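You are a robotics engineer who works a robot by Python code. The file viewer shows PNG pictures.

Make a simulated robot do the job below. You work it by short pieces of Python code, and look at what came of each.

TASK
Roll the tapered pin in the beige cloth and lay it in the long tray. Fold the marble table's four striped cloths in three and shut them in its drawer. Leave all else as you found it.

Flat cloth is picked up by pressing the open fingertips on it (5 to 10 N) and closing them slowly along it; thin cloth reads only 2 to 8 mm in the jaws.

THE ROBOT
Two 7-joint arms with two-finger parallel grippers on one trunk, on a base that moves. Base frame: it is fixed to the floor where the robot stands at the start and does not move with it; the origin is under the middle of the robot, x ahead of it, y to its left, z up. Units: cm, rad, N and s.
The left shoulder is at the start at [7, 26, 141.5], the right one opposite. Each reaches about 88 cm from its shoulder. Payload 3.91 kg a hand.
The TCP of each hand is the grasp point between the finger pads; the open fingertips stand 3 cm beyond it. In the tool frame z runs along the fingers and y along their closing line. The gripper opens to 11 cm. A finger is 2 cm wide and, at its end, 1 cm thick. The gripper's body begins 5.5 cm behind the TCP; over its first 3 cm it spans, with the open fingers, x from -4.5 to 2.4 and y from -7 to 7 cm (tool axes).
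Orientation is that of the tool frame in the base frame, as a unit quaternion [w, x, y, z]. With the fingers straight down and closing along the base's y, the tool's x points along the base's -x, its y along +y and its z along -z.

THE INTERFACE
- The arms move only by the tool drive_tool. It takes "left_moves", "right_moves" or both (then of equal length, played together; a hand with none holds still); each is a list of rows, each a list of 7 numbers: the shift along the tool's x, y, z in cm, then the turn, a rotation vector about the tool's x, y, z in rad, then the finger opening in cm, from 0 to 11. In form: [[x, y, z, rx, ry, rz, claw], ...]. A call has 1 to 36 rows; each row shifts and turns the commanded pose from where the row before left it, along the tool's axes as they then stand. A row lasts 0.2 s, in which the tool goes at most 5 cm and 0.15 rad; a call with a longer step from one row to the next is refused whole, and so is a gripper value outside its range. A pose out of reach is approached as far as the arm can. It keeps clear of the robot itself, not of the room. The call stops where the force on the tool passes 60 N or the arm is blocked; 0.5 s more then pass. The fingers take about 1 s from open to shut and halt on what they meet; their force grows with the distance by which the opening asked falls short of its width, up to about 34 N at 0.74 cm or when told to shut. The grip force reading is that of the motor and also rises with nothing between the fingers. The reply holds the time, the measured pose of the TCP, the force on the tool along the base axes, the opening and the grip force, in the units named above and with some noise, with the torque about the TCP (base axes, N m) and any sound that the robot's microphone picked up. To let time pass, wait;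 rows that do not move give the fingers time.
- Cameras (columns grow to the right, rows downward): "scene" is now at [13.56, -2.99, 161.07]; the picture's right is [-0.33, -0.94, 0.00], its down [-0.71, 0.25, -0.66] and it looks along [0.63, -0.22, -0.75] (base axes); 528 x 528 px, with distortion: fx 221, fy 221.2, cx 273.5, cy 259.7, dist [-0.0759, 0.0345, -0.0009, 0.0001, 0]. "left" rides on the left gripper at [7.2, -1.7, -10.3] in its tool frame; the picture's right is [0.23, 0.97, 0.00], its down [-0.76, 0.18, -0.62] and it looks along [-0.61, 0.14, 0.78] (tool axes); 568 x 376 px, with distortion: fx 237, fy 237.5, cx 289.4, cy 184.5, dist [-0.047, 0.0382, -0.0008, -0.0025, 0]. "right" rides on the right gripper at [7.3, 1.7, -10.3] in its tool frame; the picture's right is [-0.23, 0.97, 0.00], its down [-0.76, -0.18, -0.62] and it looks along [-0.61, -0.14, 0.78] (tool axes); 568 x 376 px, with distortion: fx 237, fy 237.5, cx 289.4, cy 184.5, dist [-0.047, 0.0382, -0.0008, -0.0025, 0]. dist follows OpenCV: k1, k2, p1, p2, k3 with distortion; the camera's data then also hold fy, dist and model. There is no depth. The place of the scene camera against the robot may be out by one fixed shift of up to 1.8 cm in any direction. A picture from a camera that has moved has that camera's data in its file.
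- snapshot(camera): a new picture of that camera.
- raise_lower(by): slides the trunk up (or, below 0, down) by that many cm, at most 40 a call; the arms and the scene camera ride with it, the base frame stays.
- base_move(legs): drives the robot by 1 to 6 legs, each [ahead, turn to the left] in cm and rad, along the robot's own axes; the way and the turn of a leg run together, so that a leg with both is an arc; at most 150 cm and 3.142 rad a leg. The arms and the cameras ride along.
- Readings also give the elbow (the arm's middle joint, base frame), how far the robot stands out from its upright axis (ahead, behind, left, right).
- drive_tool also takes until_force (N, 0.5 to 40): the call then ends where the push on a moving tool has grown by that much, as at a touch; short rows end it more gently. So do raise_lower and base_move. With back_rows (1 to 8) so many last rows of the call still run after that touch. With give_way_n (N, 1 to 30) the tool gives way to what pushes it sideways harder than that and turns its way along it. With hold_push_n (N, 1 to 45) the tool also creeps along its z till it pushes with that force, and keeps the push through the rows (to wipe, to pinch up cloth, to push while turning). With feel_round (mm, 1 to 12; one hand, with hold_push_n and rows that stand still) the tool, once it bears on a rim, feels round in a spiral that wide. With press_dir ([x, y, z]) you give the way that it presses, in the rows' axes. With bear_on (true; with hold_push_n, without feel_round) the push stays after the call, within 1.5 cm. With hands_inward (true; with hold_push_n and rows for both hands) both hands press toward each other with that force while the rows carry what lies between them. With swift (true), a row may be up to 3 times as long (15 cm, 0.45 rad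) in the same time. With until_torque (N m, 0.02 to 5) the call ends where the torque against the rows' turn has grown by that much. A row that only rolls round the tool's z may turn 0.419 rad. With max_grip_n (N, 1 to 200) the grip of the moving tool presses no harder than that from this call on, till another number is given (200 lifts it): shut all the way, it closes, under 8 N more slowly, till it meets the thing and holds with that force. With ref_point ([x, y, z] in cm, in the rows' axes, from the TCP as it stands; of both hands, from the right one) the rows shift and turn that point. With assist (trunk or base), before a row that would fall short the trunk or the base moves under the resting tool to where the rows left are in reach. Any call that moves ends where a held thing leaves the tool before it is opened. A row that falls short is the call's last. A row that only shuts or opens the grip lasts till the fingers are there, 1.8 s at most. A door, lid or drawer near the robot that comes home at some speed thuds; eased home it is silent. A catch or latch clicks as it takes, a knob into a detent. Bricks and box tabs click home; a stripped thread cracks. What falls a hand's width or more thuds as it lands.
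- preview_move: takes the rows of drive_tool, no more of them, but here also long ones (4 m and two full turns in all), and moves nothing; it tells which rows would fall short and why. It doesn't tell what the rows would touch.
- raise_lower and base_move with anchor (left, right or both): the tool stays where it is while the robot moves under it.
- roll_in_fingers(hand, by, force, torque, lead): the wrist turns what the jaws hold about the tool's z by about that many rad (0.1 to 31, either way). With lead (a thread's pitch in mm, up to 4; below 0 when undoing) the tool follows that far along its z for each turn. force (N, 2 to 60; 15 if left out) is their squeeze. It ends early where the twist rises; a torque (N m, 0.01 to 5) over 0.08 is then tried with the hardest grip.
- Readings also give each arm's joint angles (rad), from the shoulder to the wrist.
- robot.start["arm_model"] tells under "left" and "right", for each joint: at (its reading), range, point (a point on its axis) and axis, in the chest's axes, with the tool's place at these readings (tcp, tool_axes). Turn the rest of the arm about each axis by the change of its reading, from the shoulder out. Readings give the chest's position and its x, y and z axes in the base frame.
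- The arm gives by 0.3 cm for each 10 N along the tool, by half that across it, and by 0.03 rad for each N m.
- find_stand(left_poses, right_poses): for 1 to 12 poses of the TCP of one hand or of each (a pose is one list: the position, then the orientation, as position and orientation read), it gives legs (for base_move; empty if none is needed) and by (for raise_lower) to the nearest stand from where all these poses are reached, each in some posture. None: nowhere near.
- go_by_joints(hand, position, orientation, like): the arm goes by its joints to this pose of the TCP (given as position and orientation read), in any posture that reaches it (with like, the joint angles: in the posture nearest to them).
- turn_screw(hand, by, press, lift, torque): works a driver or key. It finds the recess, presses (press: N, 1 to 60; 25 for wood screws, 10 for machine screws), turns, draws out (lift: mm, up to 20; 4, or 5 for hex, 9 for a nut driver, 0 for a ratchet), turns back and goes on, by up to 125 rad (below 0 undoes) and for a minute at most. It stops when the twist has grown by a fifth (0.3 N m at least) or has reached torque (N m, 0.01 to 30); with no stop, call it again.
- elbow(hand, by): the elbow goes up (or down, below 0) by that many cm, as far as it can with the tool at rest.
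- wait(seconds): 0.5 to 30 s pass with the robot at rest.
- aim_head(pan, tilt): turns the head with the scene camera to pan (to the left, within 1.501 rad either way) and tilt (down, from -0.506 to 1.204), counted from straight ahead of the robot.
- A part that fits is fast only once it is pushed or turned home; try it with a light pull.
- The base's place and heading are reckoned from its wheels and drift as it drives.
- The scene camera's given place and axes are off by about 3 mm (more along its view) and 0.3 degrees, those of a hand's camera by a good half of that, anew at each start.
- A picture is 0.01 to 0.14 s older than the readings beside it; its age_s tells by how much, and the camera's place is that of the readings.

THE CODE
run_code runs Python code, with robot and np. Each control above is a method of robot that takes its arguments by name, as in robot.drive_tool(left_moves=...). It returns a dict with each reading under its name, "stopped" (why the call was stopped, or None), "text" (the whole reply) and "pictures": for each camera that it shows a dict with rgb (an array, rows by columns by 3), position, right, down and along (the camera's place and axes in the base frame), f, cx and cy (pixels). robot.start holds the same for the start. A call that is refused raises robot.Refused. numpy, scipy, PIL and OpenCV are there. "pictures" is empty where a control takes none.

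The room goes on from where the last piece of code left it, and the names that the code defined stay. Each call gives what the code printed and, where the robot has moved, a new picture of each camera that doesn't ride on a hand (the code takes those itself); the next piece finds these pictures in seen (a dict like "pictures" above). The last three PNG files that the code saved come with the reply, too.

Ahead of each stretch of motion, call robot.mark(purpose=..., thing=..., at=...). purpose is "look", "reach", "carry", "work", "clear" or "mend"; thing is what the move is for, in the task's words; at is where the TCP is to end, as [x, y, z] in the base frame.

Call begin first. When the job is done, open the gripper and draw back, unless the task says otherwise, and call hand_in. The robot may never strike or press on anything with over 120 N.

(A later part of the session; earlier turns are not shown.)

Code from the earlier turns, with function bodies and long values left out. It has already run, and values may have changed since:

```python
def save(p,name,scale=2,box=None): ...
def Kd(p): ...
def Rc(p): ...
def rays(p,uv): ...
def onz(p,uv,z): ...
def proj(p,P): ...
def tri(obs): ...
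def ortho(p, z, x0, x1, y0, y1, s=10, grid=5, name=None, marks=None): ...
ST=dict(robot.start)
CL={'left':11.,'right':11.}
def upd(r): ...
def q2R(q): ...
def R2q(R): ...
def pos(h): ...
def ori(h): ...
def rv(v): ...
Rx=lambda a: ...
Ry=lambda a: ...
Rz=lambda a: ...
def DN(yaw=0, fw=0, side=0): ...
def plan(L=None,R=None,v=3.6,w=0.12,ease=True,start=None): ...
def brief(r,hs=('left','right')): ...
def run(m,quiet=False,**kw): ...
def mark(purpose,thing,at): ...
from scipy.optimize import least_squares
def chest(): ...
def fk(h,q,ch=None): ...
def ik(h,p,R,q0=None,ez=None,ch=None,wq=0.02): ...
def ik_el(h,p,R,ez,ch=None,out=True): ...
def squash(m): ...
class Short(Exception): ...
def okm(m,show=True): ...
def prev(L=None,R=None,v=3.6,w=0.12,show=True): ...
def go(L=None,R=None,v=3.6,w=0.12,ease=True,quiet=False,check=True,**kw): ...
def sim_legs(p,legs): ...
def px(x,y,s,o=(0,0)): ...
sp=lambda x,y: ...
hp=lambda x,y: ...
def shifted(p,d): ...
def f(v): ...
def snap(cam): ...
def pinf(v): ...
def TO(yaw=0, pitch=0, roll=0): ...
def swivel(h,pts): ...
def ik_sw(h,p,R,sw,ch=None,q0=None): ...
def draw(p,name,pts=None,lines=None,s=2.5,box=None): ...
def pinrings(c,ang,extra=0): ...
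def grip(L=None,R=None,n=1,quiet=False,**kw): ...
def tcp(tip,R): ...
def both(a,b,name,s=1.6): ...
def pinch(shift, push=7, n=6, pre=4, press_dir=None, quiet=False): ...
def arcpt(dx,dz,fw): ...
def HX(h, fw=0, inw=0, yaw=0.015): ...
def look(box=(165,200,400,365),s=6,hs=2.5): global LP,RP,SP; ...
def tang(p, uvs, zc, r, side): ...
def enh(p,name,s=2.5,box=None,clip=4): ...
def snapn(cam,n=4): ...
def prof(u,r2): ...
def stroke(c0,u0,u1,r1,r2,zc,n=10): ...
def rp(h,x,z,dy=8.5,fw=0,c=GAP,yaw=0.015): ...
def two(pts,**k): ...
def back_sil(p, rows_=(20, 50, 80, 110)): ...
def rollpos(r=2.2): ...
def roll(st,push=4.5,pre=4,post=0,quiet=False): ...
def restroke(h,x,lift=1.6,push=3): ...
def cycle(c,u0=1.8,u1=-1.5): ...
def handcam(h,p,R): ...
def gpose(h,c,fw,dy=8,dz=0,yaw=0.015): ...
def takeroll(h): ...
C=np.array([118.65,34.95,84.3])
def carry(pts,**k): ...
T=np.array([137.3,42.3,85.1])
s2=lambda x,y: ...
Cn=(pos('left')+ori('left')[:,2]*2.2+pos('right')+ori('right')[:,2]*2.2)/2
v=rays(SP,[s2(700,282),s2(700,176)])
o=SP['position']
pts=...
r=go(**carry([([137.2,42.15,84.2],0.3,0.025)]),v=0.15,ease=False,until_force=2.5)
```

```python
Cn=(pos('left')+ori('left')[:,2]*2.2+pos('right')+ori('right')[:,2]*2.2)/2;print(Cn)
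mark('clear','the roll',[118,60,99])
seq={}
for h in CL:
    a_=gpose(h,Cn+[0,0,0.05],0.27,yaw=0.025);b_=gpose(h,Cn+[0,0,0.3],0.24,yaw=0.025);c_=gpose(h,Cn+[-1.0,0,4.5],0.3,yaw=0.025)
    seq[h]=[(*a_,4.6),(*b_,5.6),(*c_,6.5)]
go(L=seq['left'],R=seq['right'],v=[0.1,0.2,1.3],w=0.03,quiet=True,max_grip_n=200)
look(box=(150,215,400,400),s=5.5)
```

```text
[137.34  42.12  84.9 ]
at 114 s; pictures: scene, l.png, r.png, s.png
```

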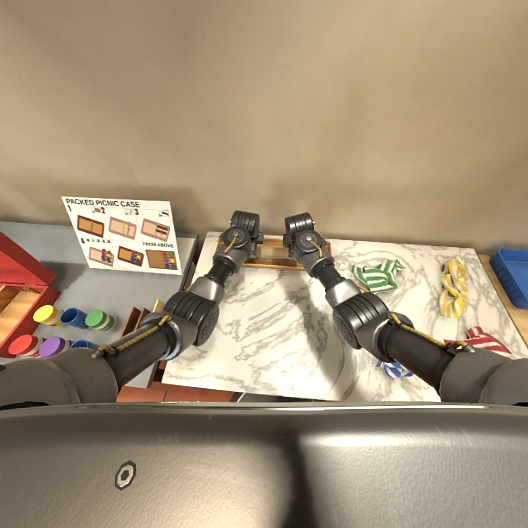

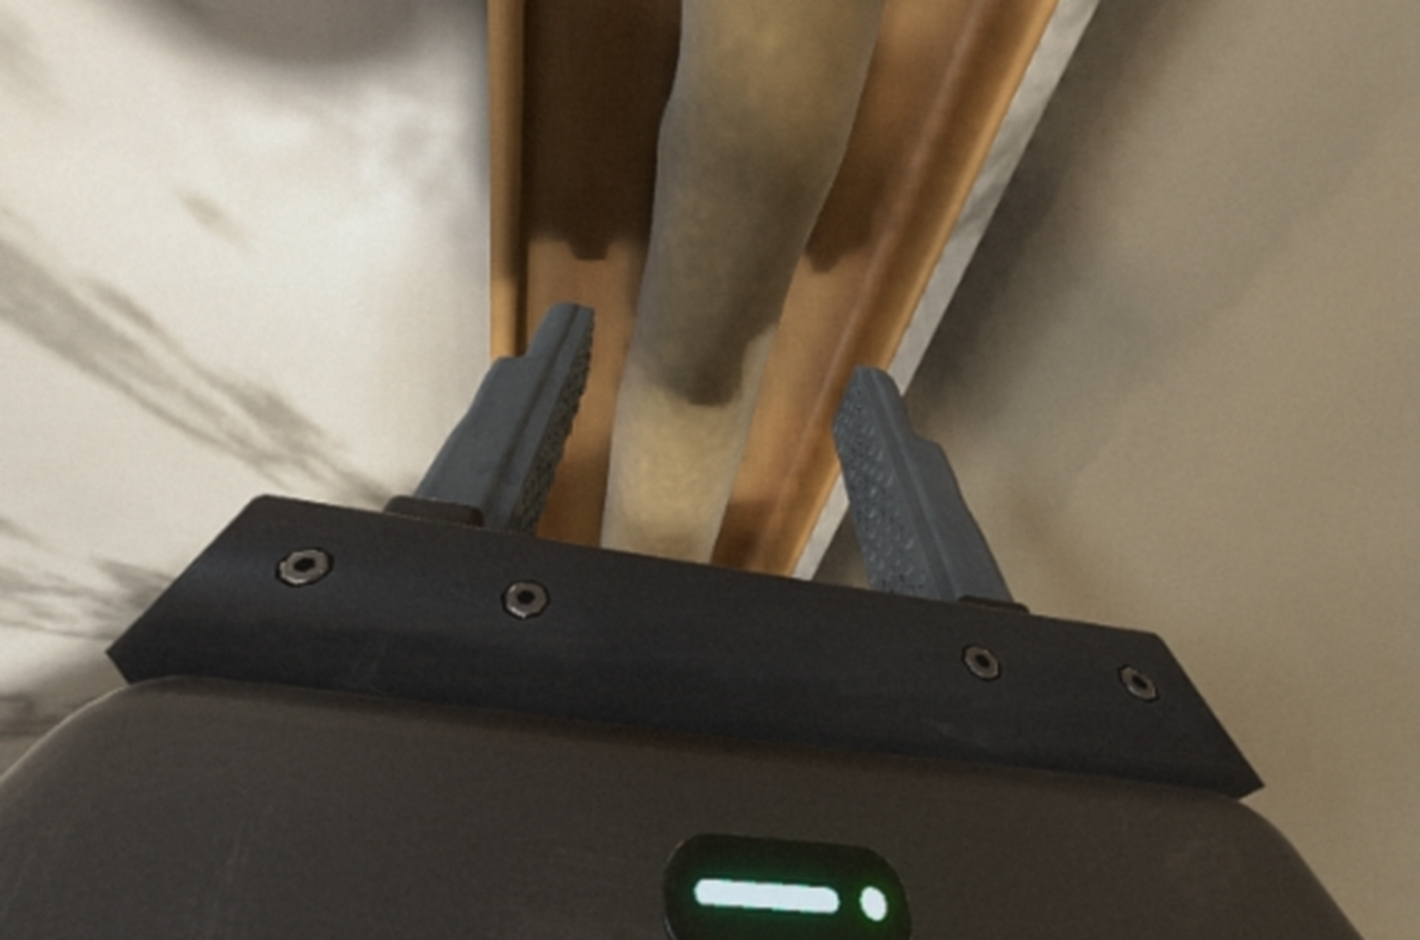

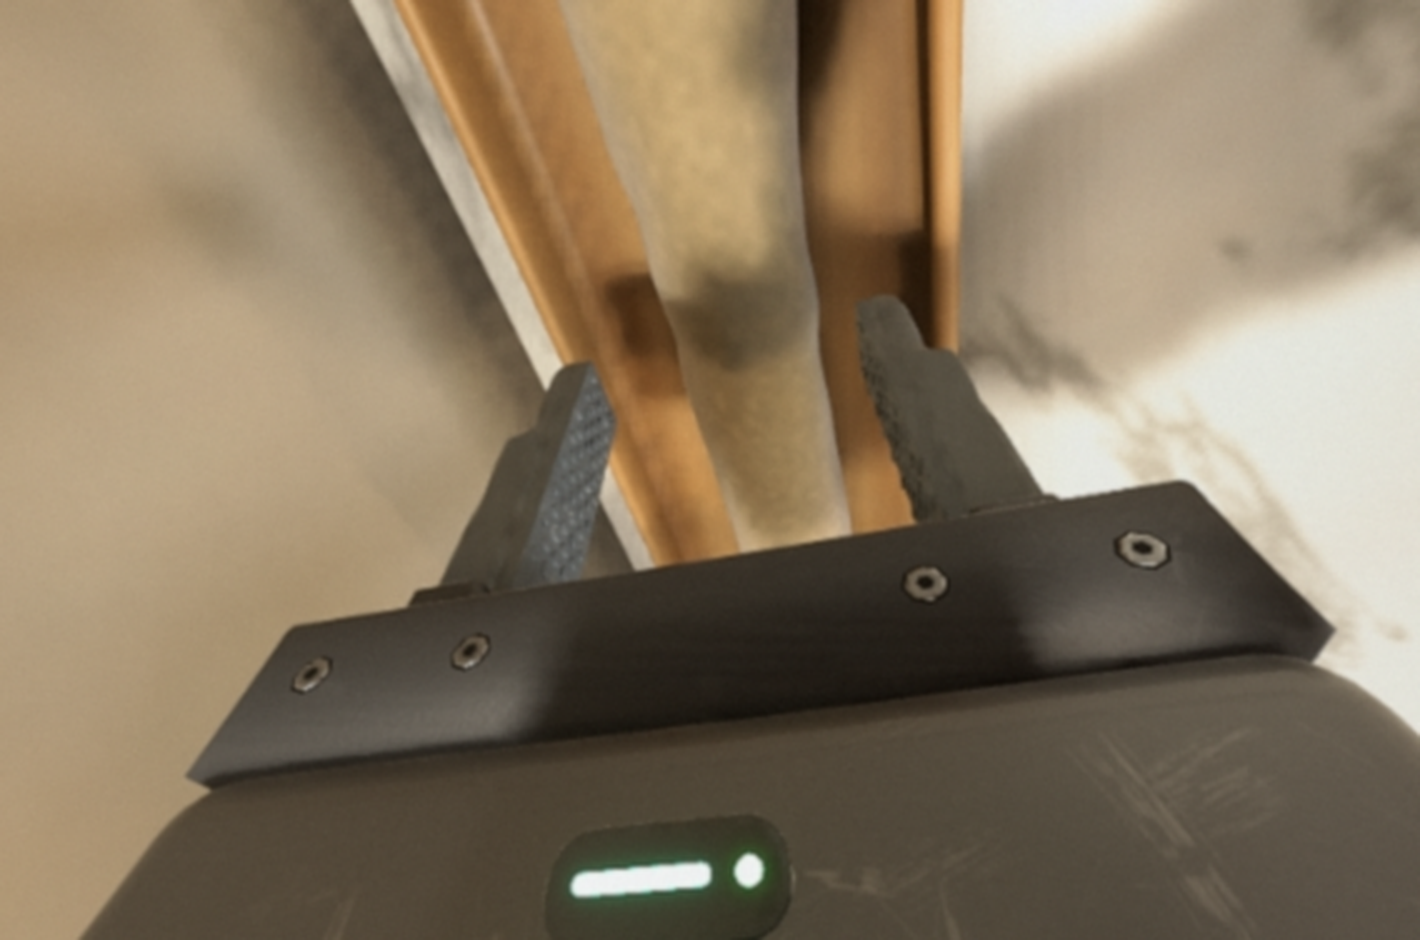

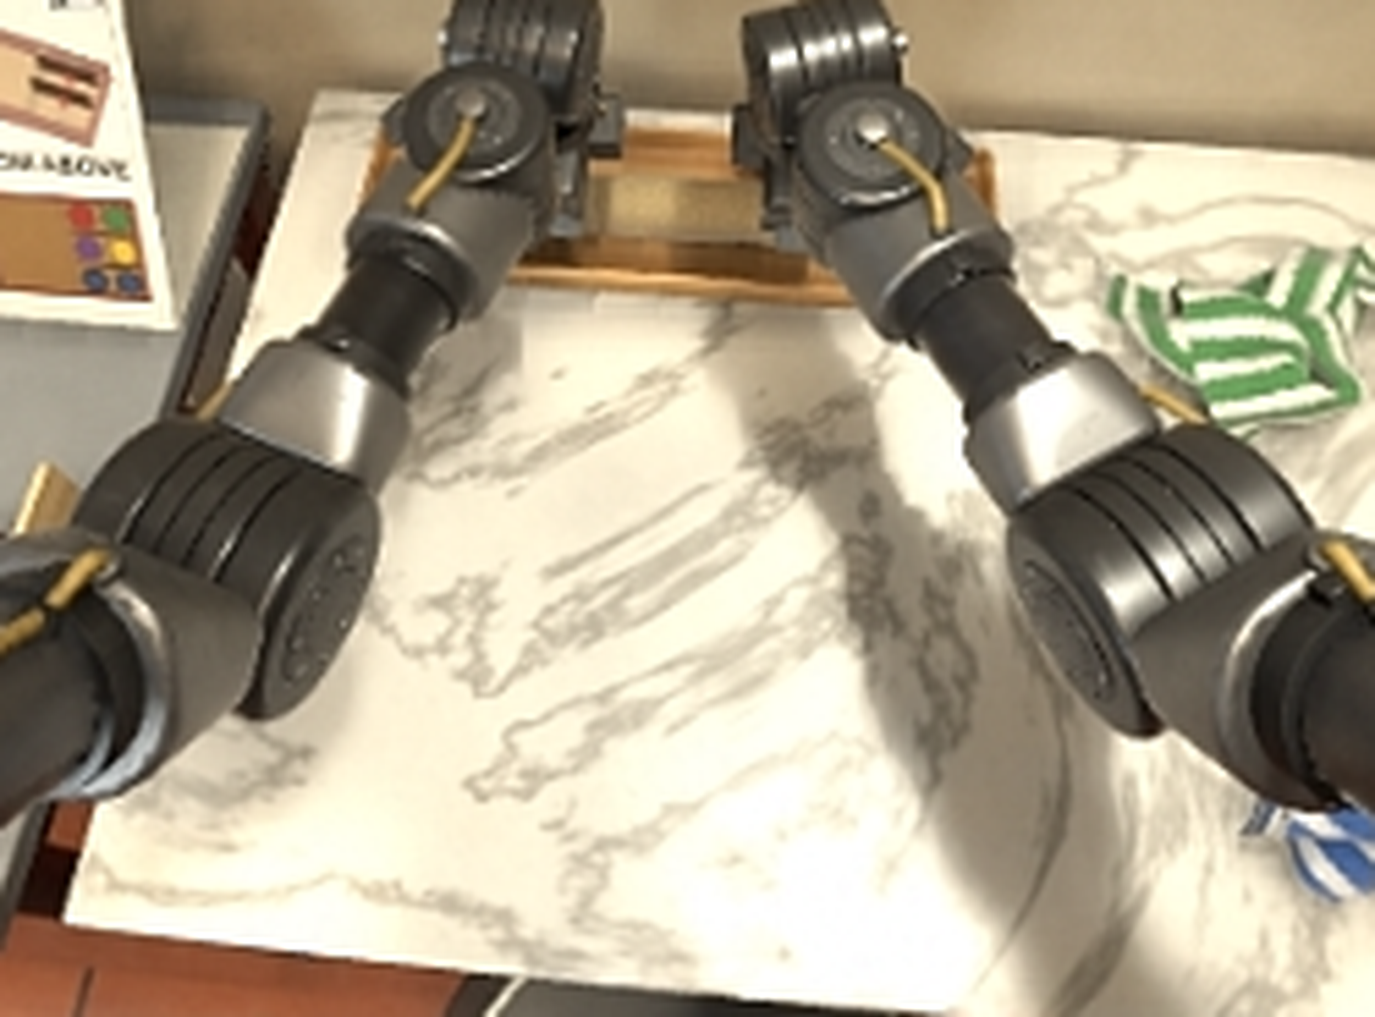

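```python
def base(): return np.array(ST['robot x, y, heading'],float)
def rel(x,y,z):
    b=base();return np.array([b[0],b[1],0])+Rz(b[2])@[x,y,z]
hd=base()[2]
LL=[(pos('left')+[-4,1.5,5],HX('left',0.4,0,0.04),7),(rel(44,27,100),HX('left',0.5,0,hd),7)]
RR=[(pos('right')+[-4,-2,5],HX('right',0.4,0,0.04),7),(rel(44,-24,100),HX('right',0.5,0,hd),7)]
mark('clear','the roll',LL[-1][0])
go(L=LL,R=RR)
look(box=(150,200,528,410),s=4)
```

```text
t 116.9 stopped=None
 l p=[113.23, 66.31, 100.02] F=[-0.1, -0.1, -0.1] open=6.90 g=0.0 elb=[76.2, 65.3, 103.8] j=[-0.082, 0.117, -0.148, 2.201, 0.358, -1.611, -1.742]
 r p=[118.8, 15.5, 100.0] F=[0.4, 0.3, -0.2] open=6.99 g=0.0 elb=[84.8, 1.3, 104.6] j=[-0.035, 0.258, -0.379, 2.197, 0.419, -1.609, -1.536]
  >> left joints allow a turn about the tool's z of: [1.396, -4.887] | right joints allow a turn about the tool's z of: [4.712, -1.571]
at 117 s; pictures: scene, l.png, r.png, s.png
```

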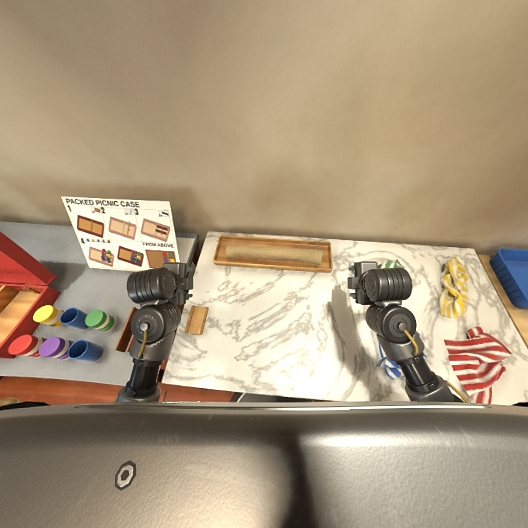

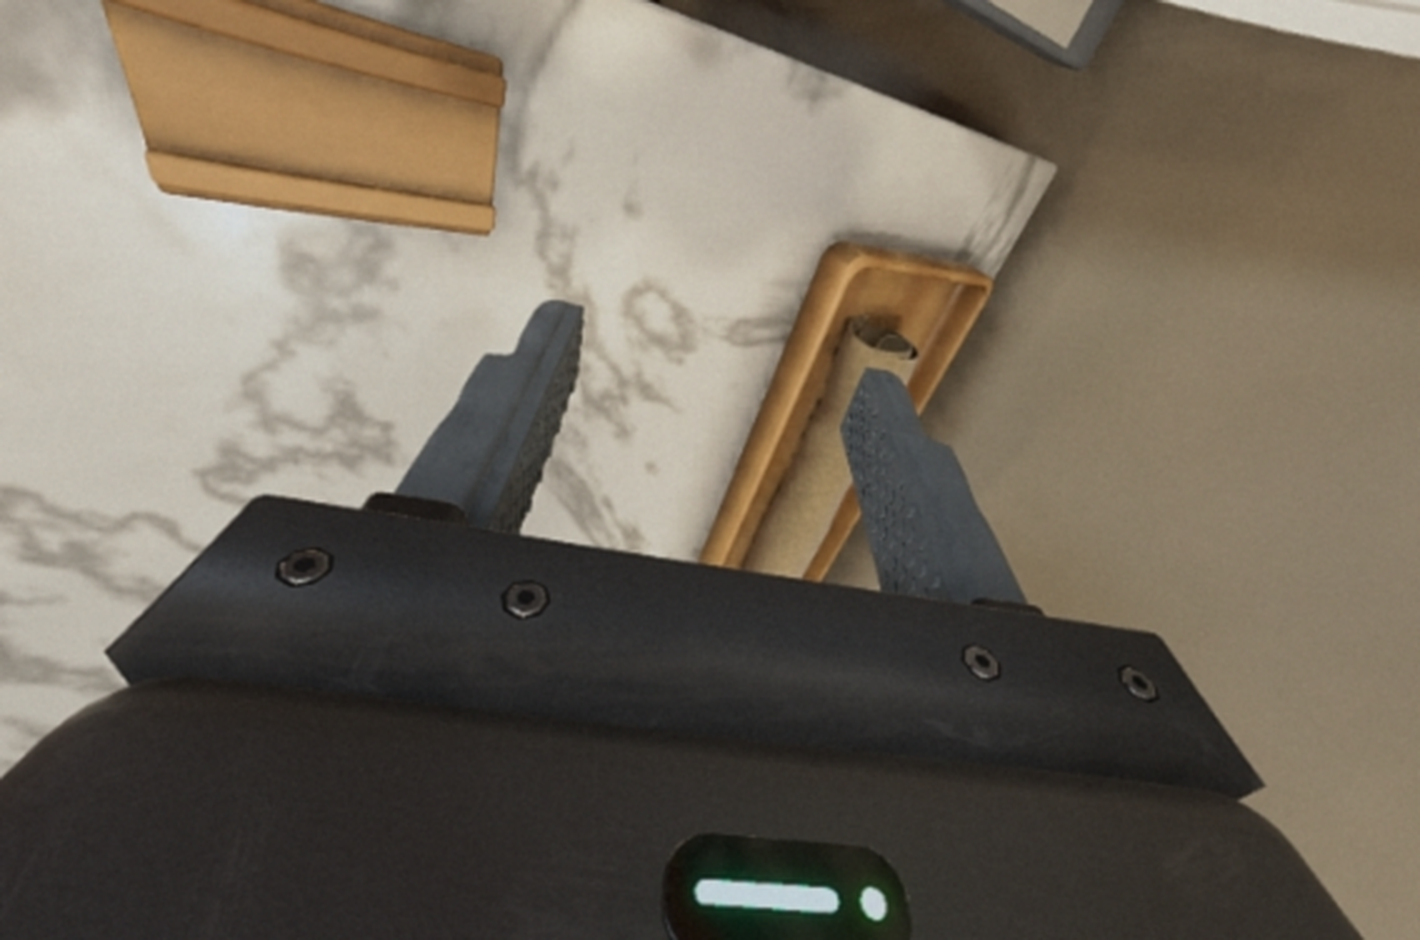

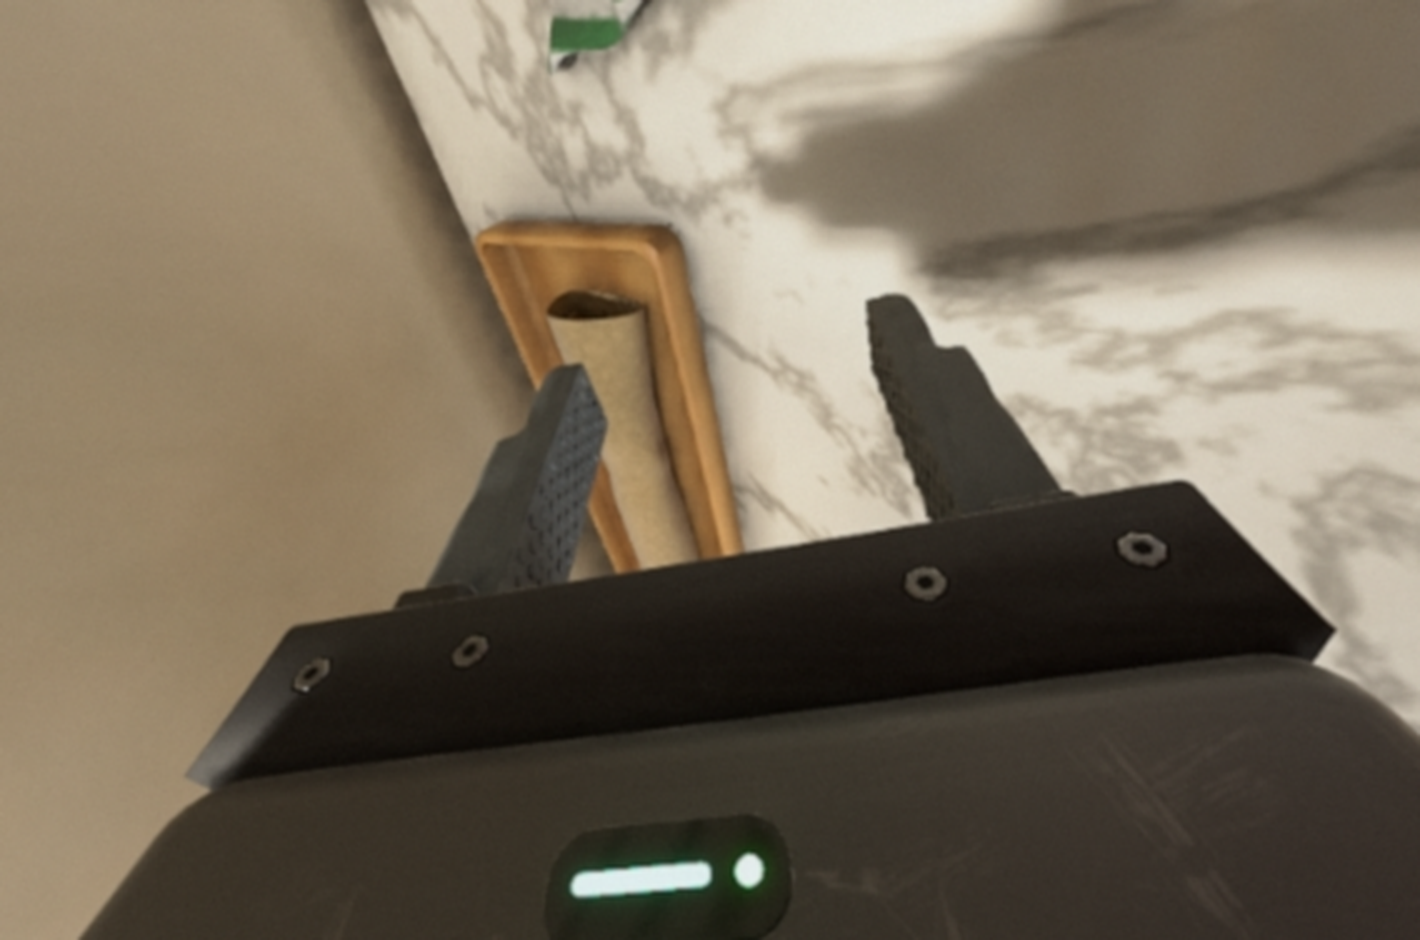

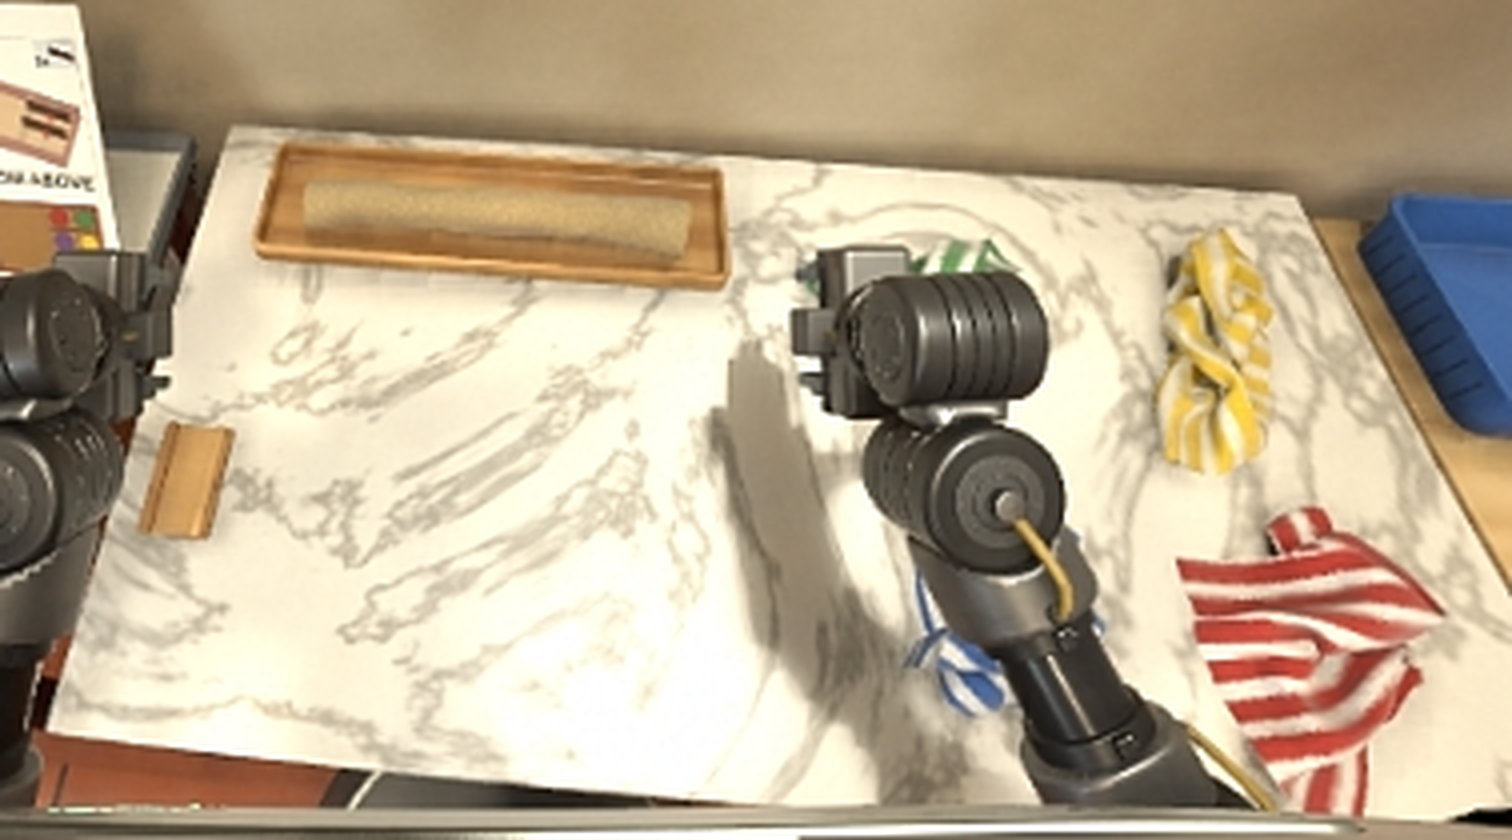

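```python
def s_legs(goal,sign=1,guess=1.0):
    p0=base();goal=np.array(goal,float);d=np.linalg.norm(goal[:2]-p0[:2])/2*sign
    s=least_squares(lambda v:(sim_legs(p0,[[v[0],v[1]],[v[0],v[2]]])-goal)*[1,1,50],[d,guess,-guess]).x
    return [[float(s[0]),float(s[1])],[float(s[0]),float(s[2])]]
legs=s_legs([38,-1,0.03],-1,1.5);print(legs)
mark('reach','drawer',[82,-25,100])
r=upd(robot.base_move(legs=legs));brief(r);print(r['robot x, y, heading'])
look(box=(150,180,420,380),s=5.5)
```

```text
[[-27.071309726887954, 1.4217040579633393], [-27.071309726887954, -1.5027040579633393]]
t 124.4 stopped=None
 l p=[82.34, 27.09, 100.12] F=[-0.3, -0.1, 0.2] open=6.90 g=0.1 elb=[45.5, 28.9, 103.8] j=[-0.082, 0.115, -0.145, 2.201, 0.356, -1.613, -1.744]
 r p=[83.86, -23.91, 100.04] F=[0.6, 0.0, -0.1] open=6.99 g=0.1 elb=[49.2, -35.9, 104.7] j=[-0.03, 0.272, -0.394, 2.197, 0.408, -1.613, -1.503]
  >> cut short: leg 1, 2
[39.51, -1.22, 0.024]
at 124 s; pictures: scene, l.png, r.png, s.png
```

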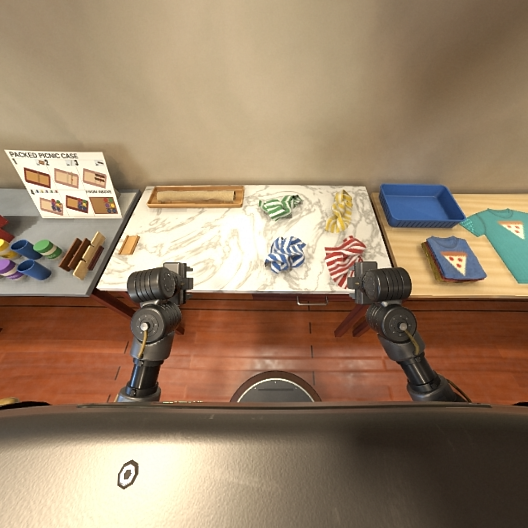

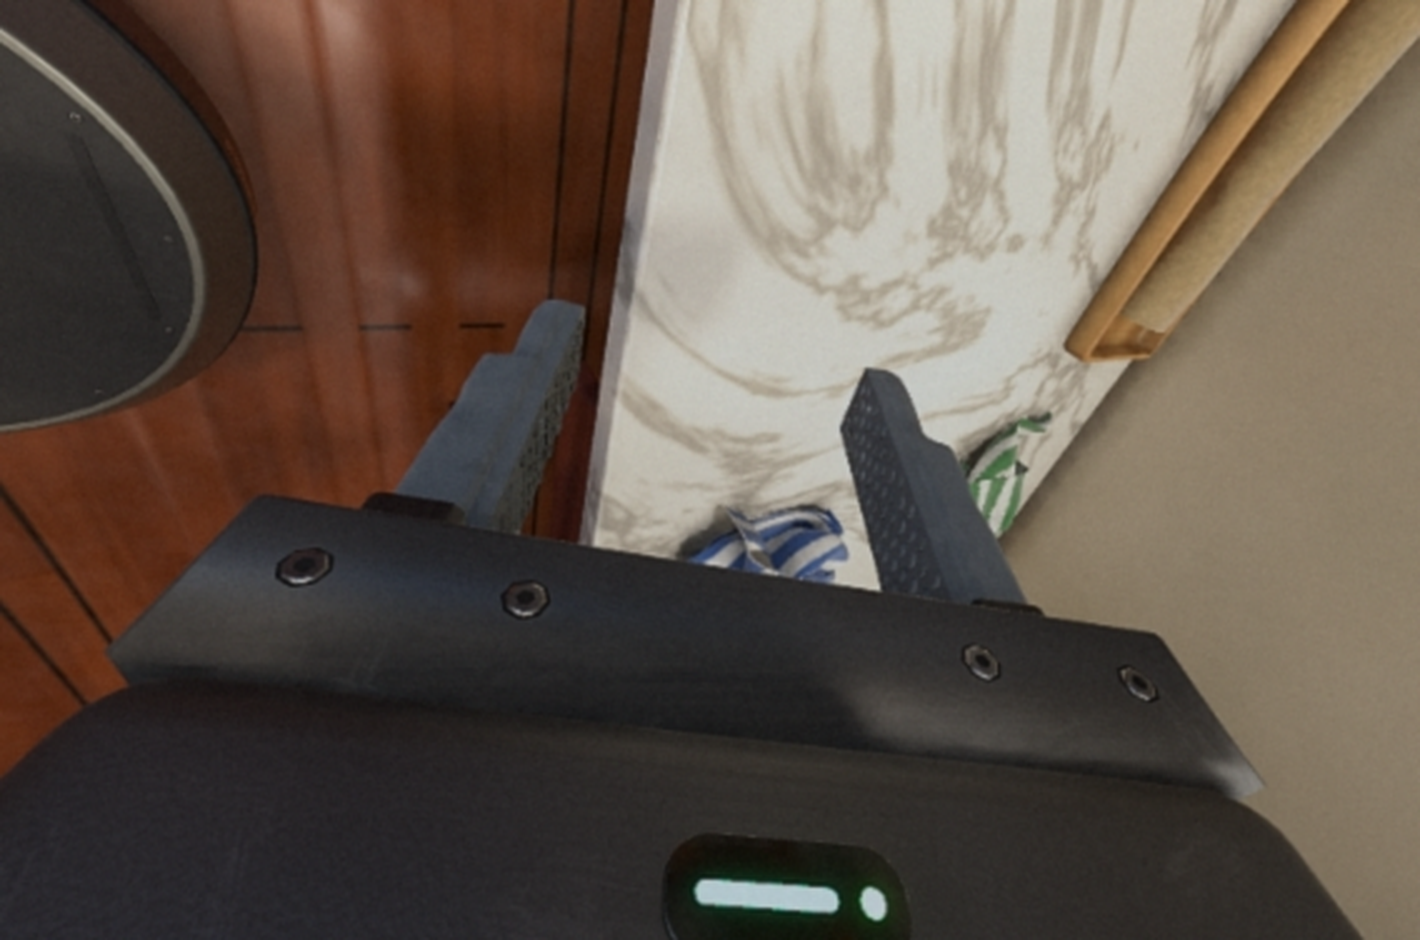

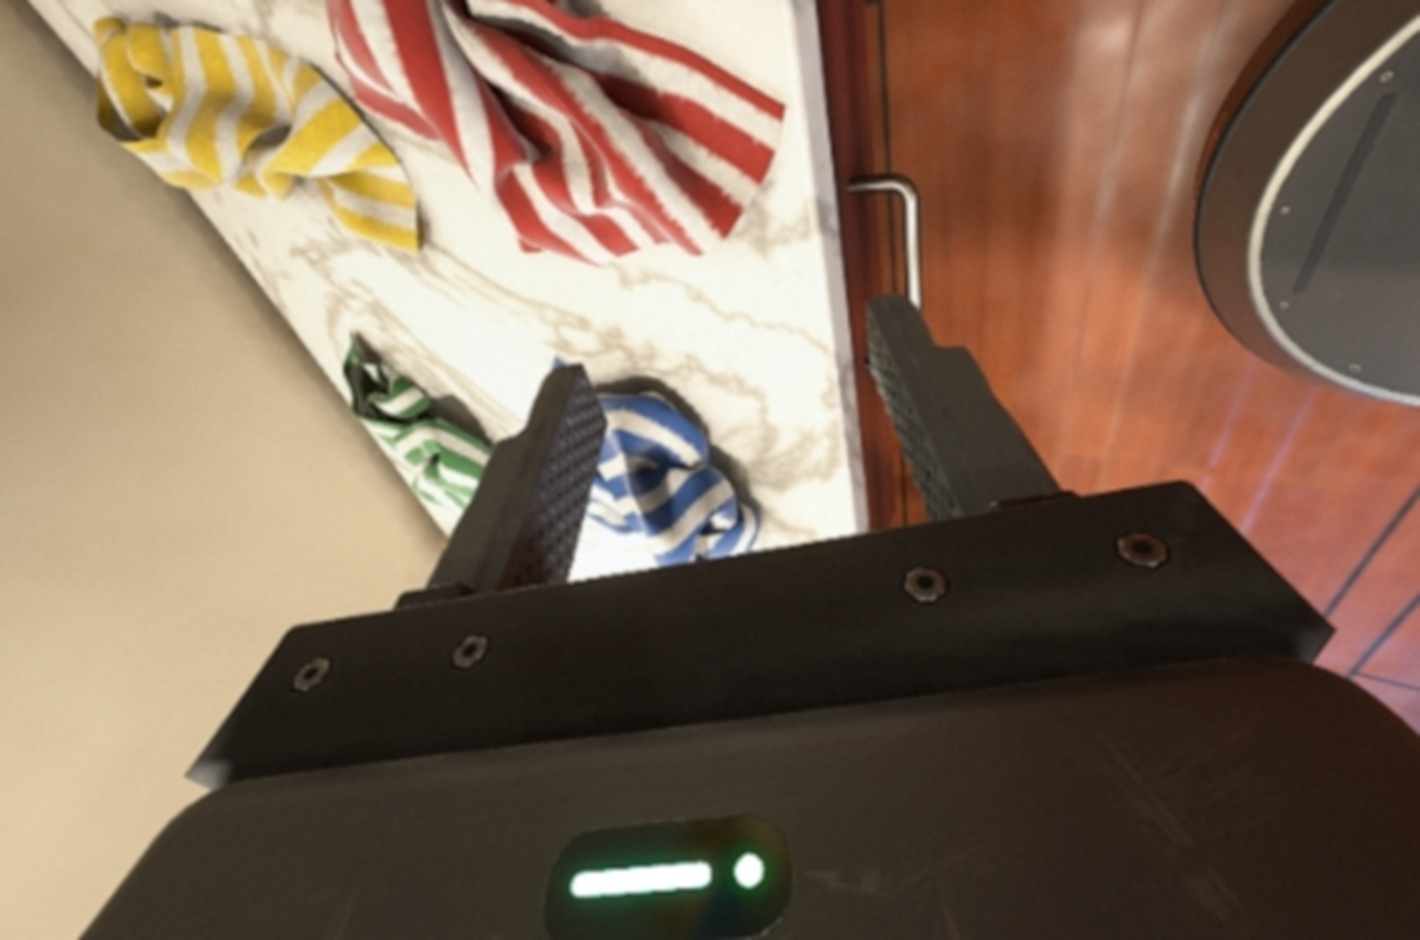

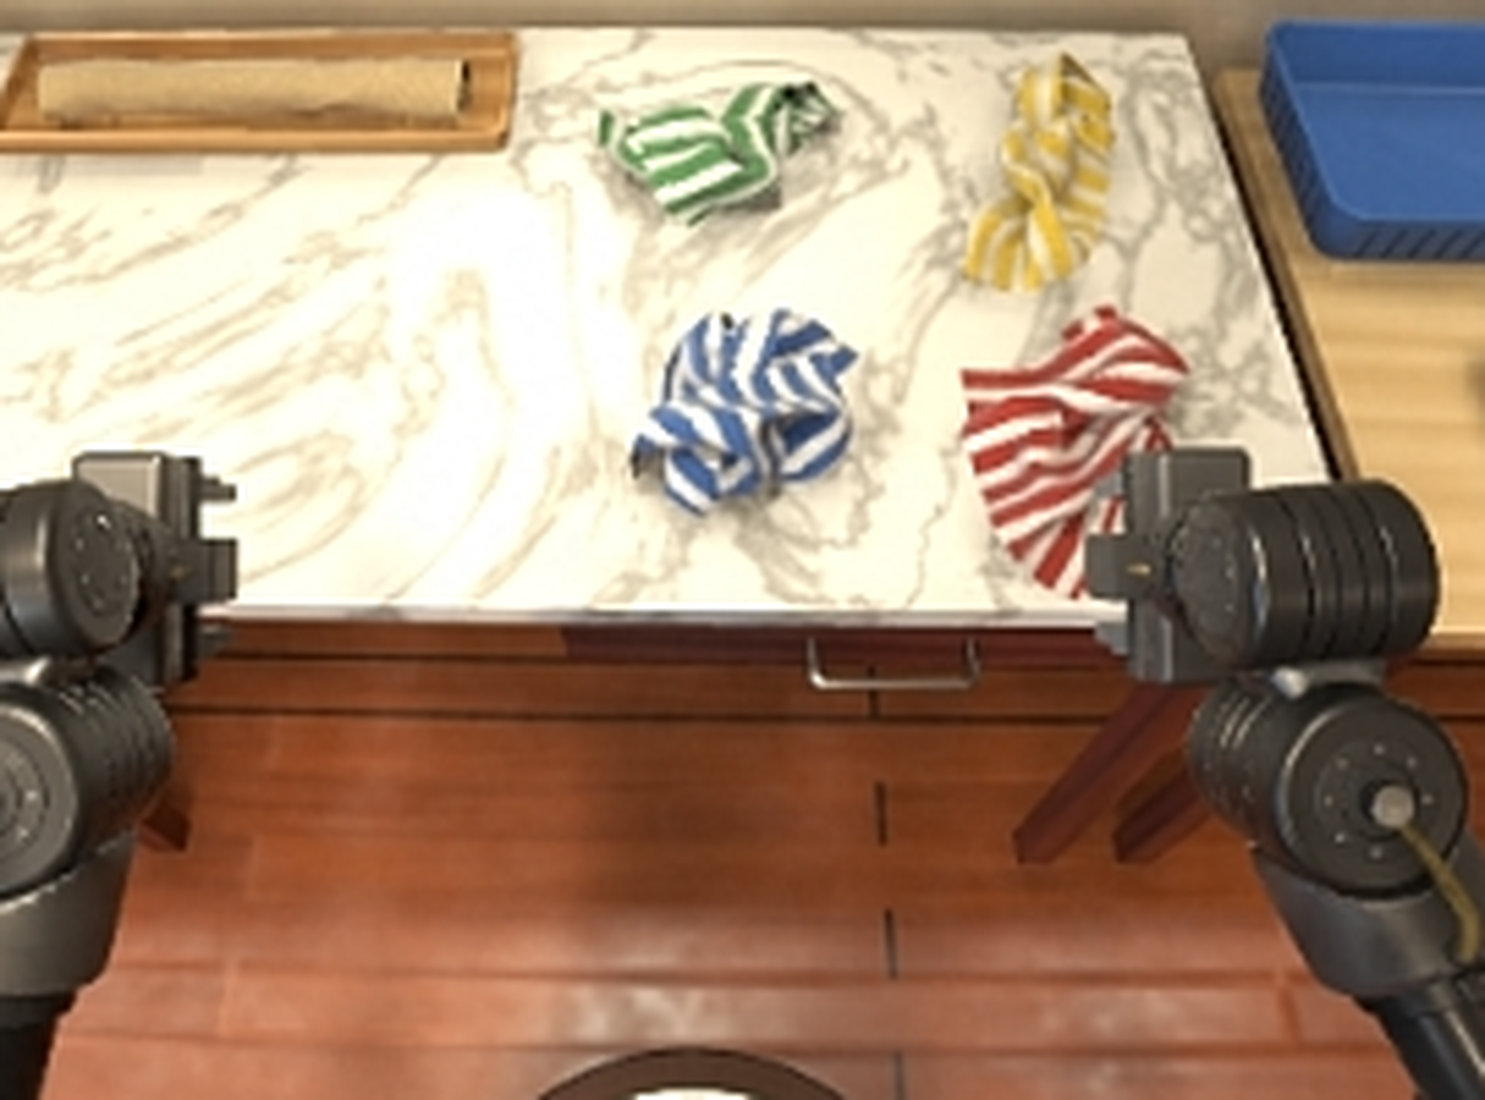

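```python
s3=lambda x,y:px(x,y,5.5,(150,180))
SA,RA,LA=snapn('scene'),snapn('right'),snapn('left')
print(tri([(RA,hp(906,188)),(SA,s3(972,682))]),tri([(RA,hp(850,187)),(SA,s3(972,640))]))
print('red corner',tri([(RA,hp(786,106)),(SA,s3(1077,600))]),tri([(RA,hp(520,252)),(SA,s3(962,368))]))
print('edge S',onz(SA,[s3(300,607),s3(1050,610)],82.3)[:,:2].T,'R',onz(RA,[hp(790,5),hp(853,520)],82.3)[:,:2].T,'L',onz(LA,[hp(678,5),hp(595,540)],82.3)[:,:2].T)
print('corners',onz(SA,[s3(1186,35),s3(513,140)],82.3)[:,:2].T)
for z in (73,74,75,76): print(z,onz(SA,[s3(815,682),s3(972,682),s3(812,640),s3(565,655),s3(563,628)],z)[:,:2].T.round(1).tolist())
print(onz(RA,[hp(912,200),hp(915,295)],75)[:,:2].T)
ortho(SA,82.3,80,155,-55,30,15,name='o.png');
save(RA,'r.png',5,(20,0,380,240))
```

```text
(array([ 86.92, -20.83,  74.82]), [array([ 0.2, -0.1]), array([-0. , -0.1])]) (array([ 90.07, -21.1 ,  75.07]), [array([-0.5,  0.1]), array([0. , 0.2])])
red corner (array([ 89.71, -26.83,  82.92]), [array([-1.4,  0.3]), array([0. , 0.4])]) (array([109.85, -20.66,  82.48]), [array([-1.1, -0.2]), array([-0.2,  0.4])])
edge S [[ 88.09  89.36]
 [ 27.55 -25.04]] R [[ 89.15  88.72]
 [-30.08  -2.07]] L [[88.24 88.77]
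 [33.82  3.54]]
corners [[151.66 134.65]
 [-47.27  17.37]]
73 [[87.3, 87.6, 90.8, 89.0, 91.2], [-9.4, -21.3, -9.2, 9.7, 10.0]]
74 [[86.9, 87.2, 90.3, 88.6, 90.8], [-9.3, -21.0, -9.1, 9.6, 9.9]]
75 [[86.5, 86.8, 89.9, 88.2, 90.3], [-9.1, -20.8, -9.0, 9.5, 9.8]]
76 [[86.2, 86.4, 89.5, 87.7, 89.9], [-9.0, -20.5, -8.9, 9.3, 9.7]]
[[ 86.58  86.47]
 [-20.24 -14.72]]
at 124 s; pictures: o.png, r.png
```

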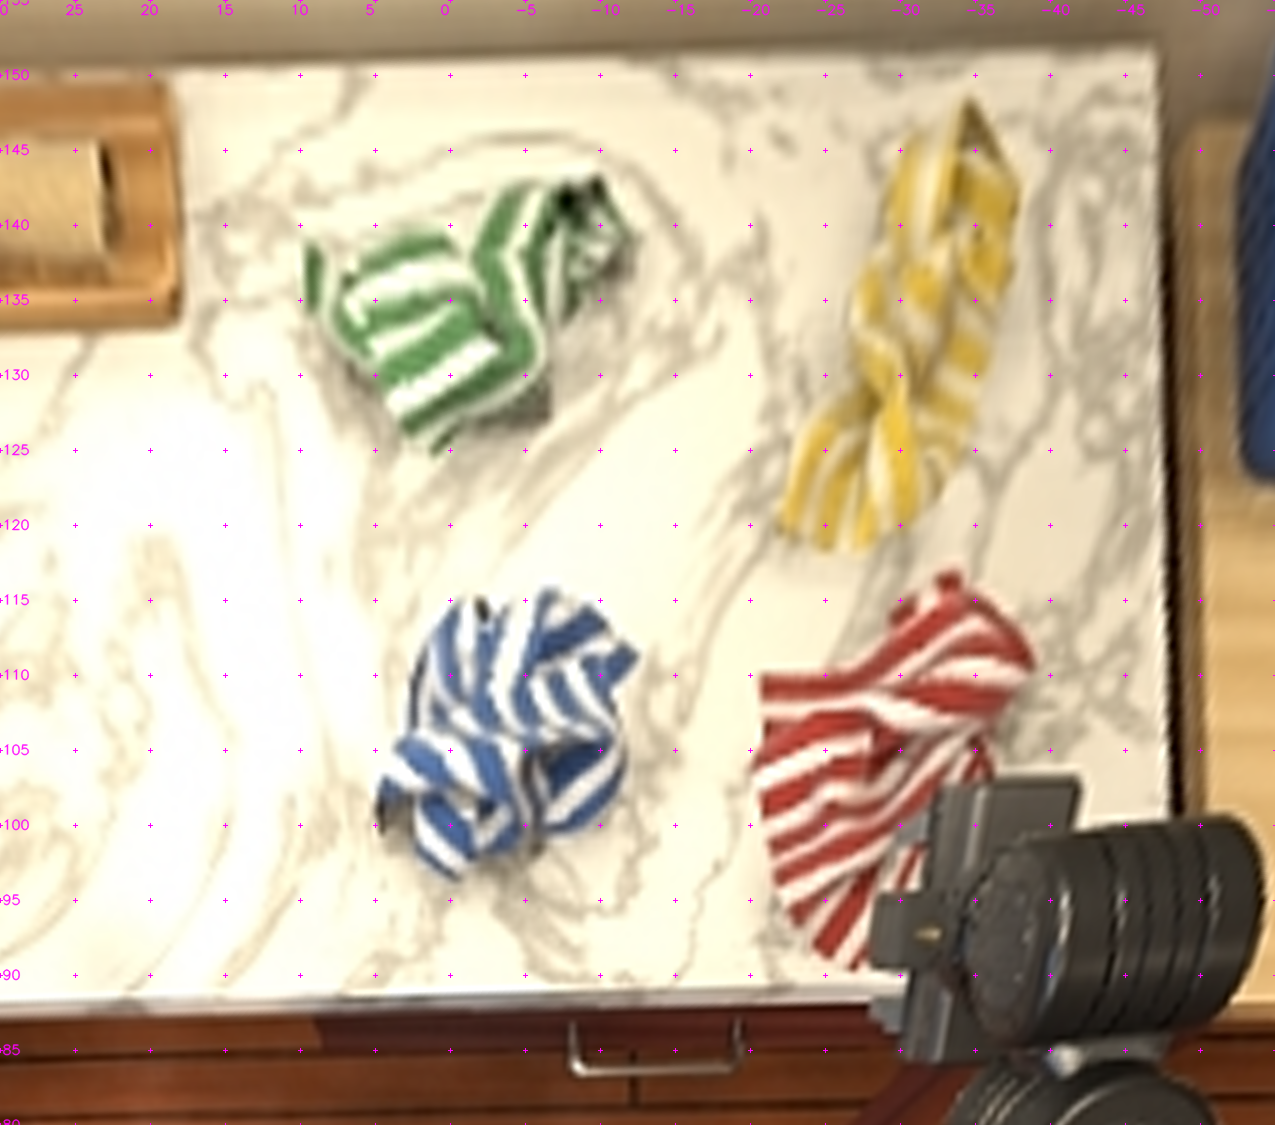

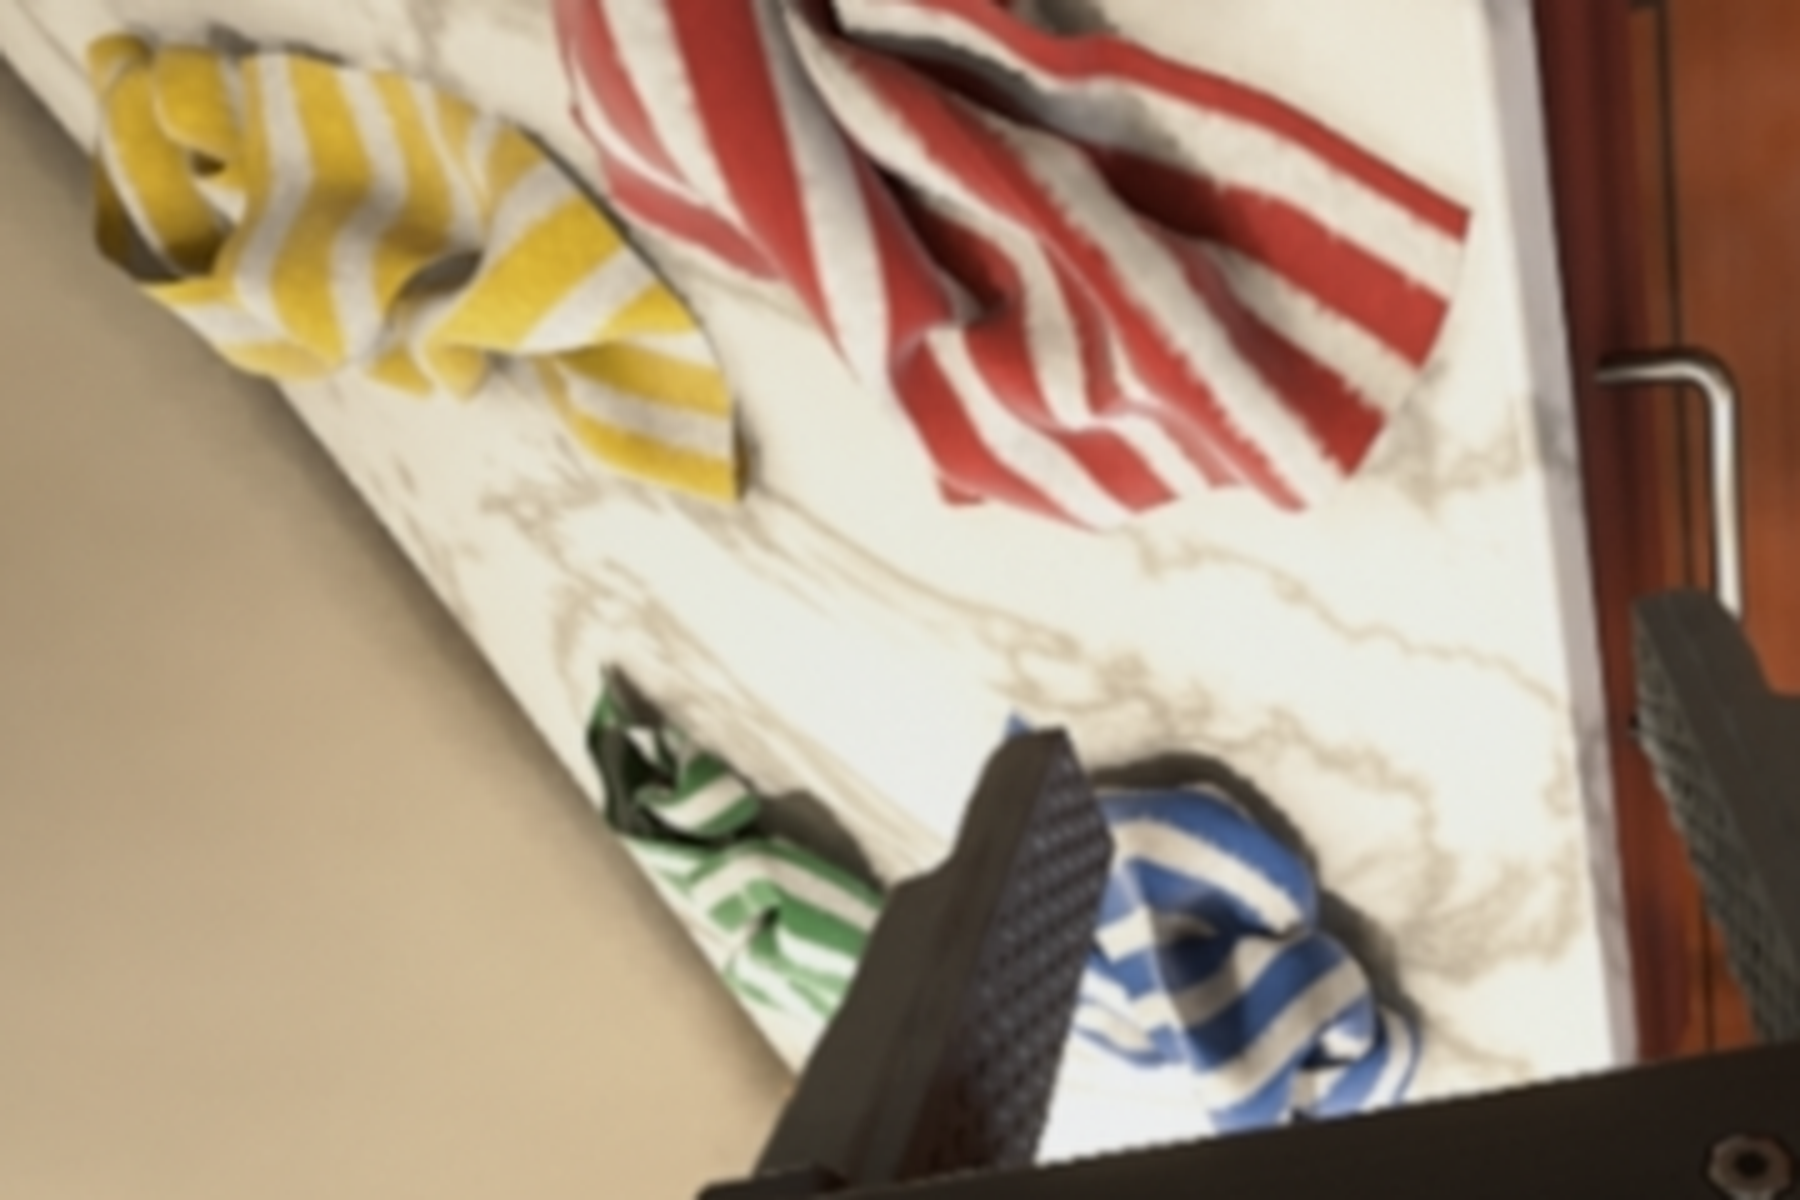

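```python
TY=0.022
RH=HX('right',0.85,0,TY);bar=np.array([86.55,-15.0,74.9])
gh=bar-RH[:,2]*1.6
dd=Rz(TY)@[-1,0,0]
print(prev(R=[(gh-RH[:,2]*9+[-2,0,3],HX('right',0.75,0,TY),4),(gh-RH[:,2]*4,RH,3.5),(gh,RH,3.5),(gh+dd*13,RH,0),(gh+dd*28,RH,0)]))
mark('reach','drawer handle',gh)
go(R=[(gh-RH[:,2]*9+[-2,0,3],HX('right',0.75,0,TY),4),(gh-RH[:,2]*4,RH,3.5)])
RB=snapn('right');draw(RB,'r.png',lines=[[bar+Rz(TY)@[3.4,6,0],bar+Rz(TY)@[0,6,0],bar+Rz(TY)@[0,-6,0],bar+Rz(TY)@[3.4,-6,0]]])
```

```text
PREVIEW 19 right hand would fall short: row 8, 9, 10, 18, 19 (row 8: joint 3 at its end (1 is at the shoulder); short by 3.7 cm and 0.035 rad; another posture of the arm reaches the last pose; with assist the robot looks for a place from which the rows are in reach)
False
PREVIEW 10 right hand would fall short: row 8, 9, 10 (row 8: joint 3 at its end (1 is at the shoulder); short by 1.6 cm and 0.017 rad; another posture of the arm reaches the last pose; with assist the robot looks for a place from which the rows are in reach)
Traceback (most recent call last):
  File "code49", line 8, in <module>
    go(R=[(gh-RH[:,2]*9+[-2,0,3],HX('right',0.75,0,TY),4),(gh-RH[:,2]*4,RH,3.5)])
    ~~^^^^^^^^^^^^^^^^^^^^^^^^^^^^^^^^^^^^^^^^^^^^^^^^^^^^^^^^^^^^^^^^^^^^^^^^^^^
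  File "code8", line 23, in go
    if check and not okm(m): raise Short()
                             ^^^^^^^^^^^^^
Short
at 124 s; pictures: scene
```

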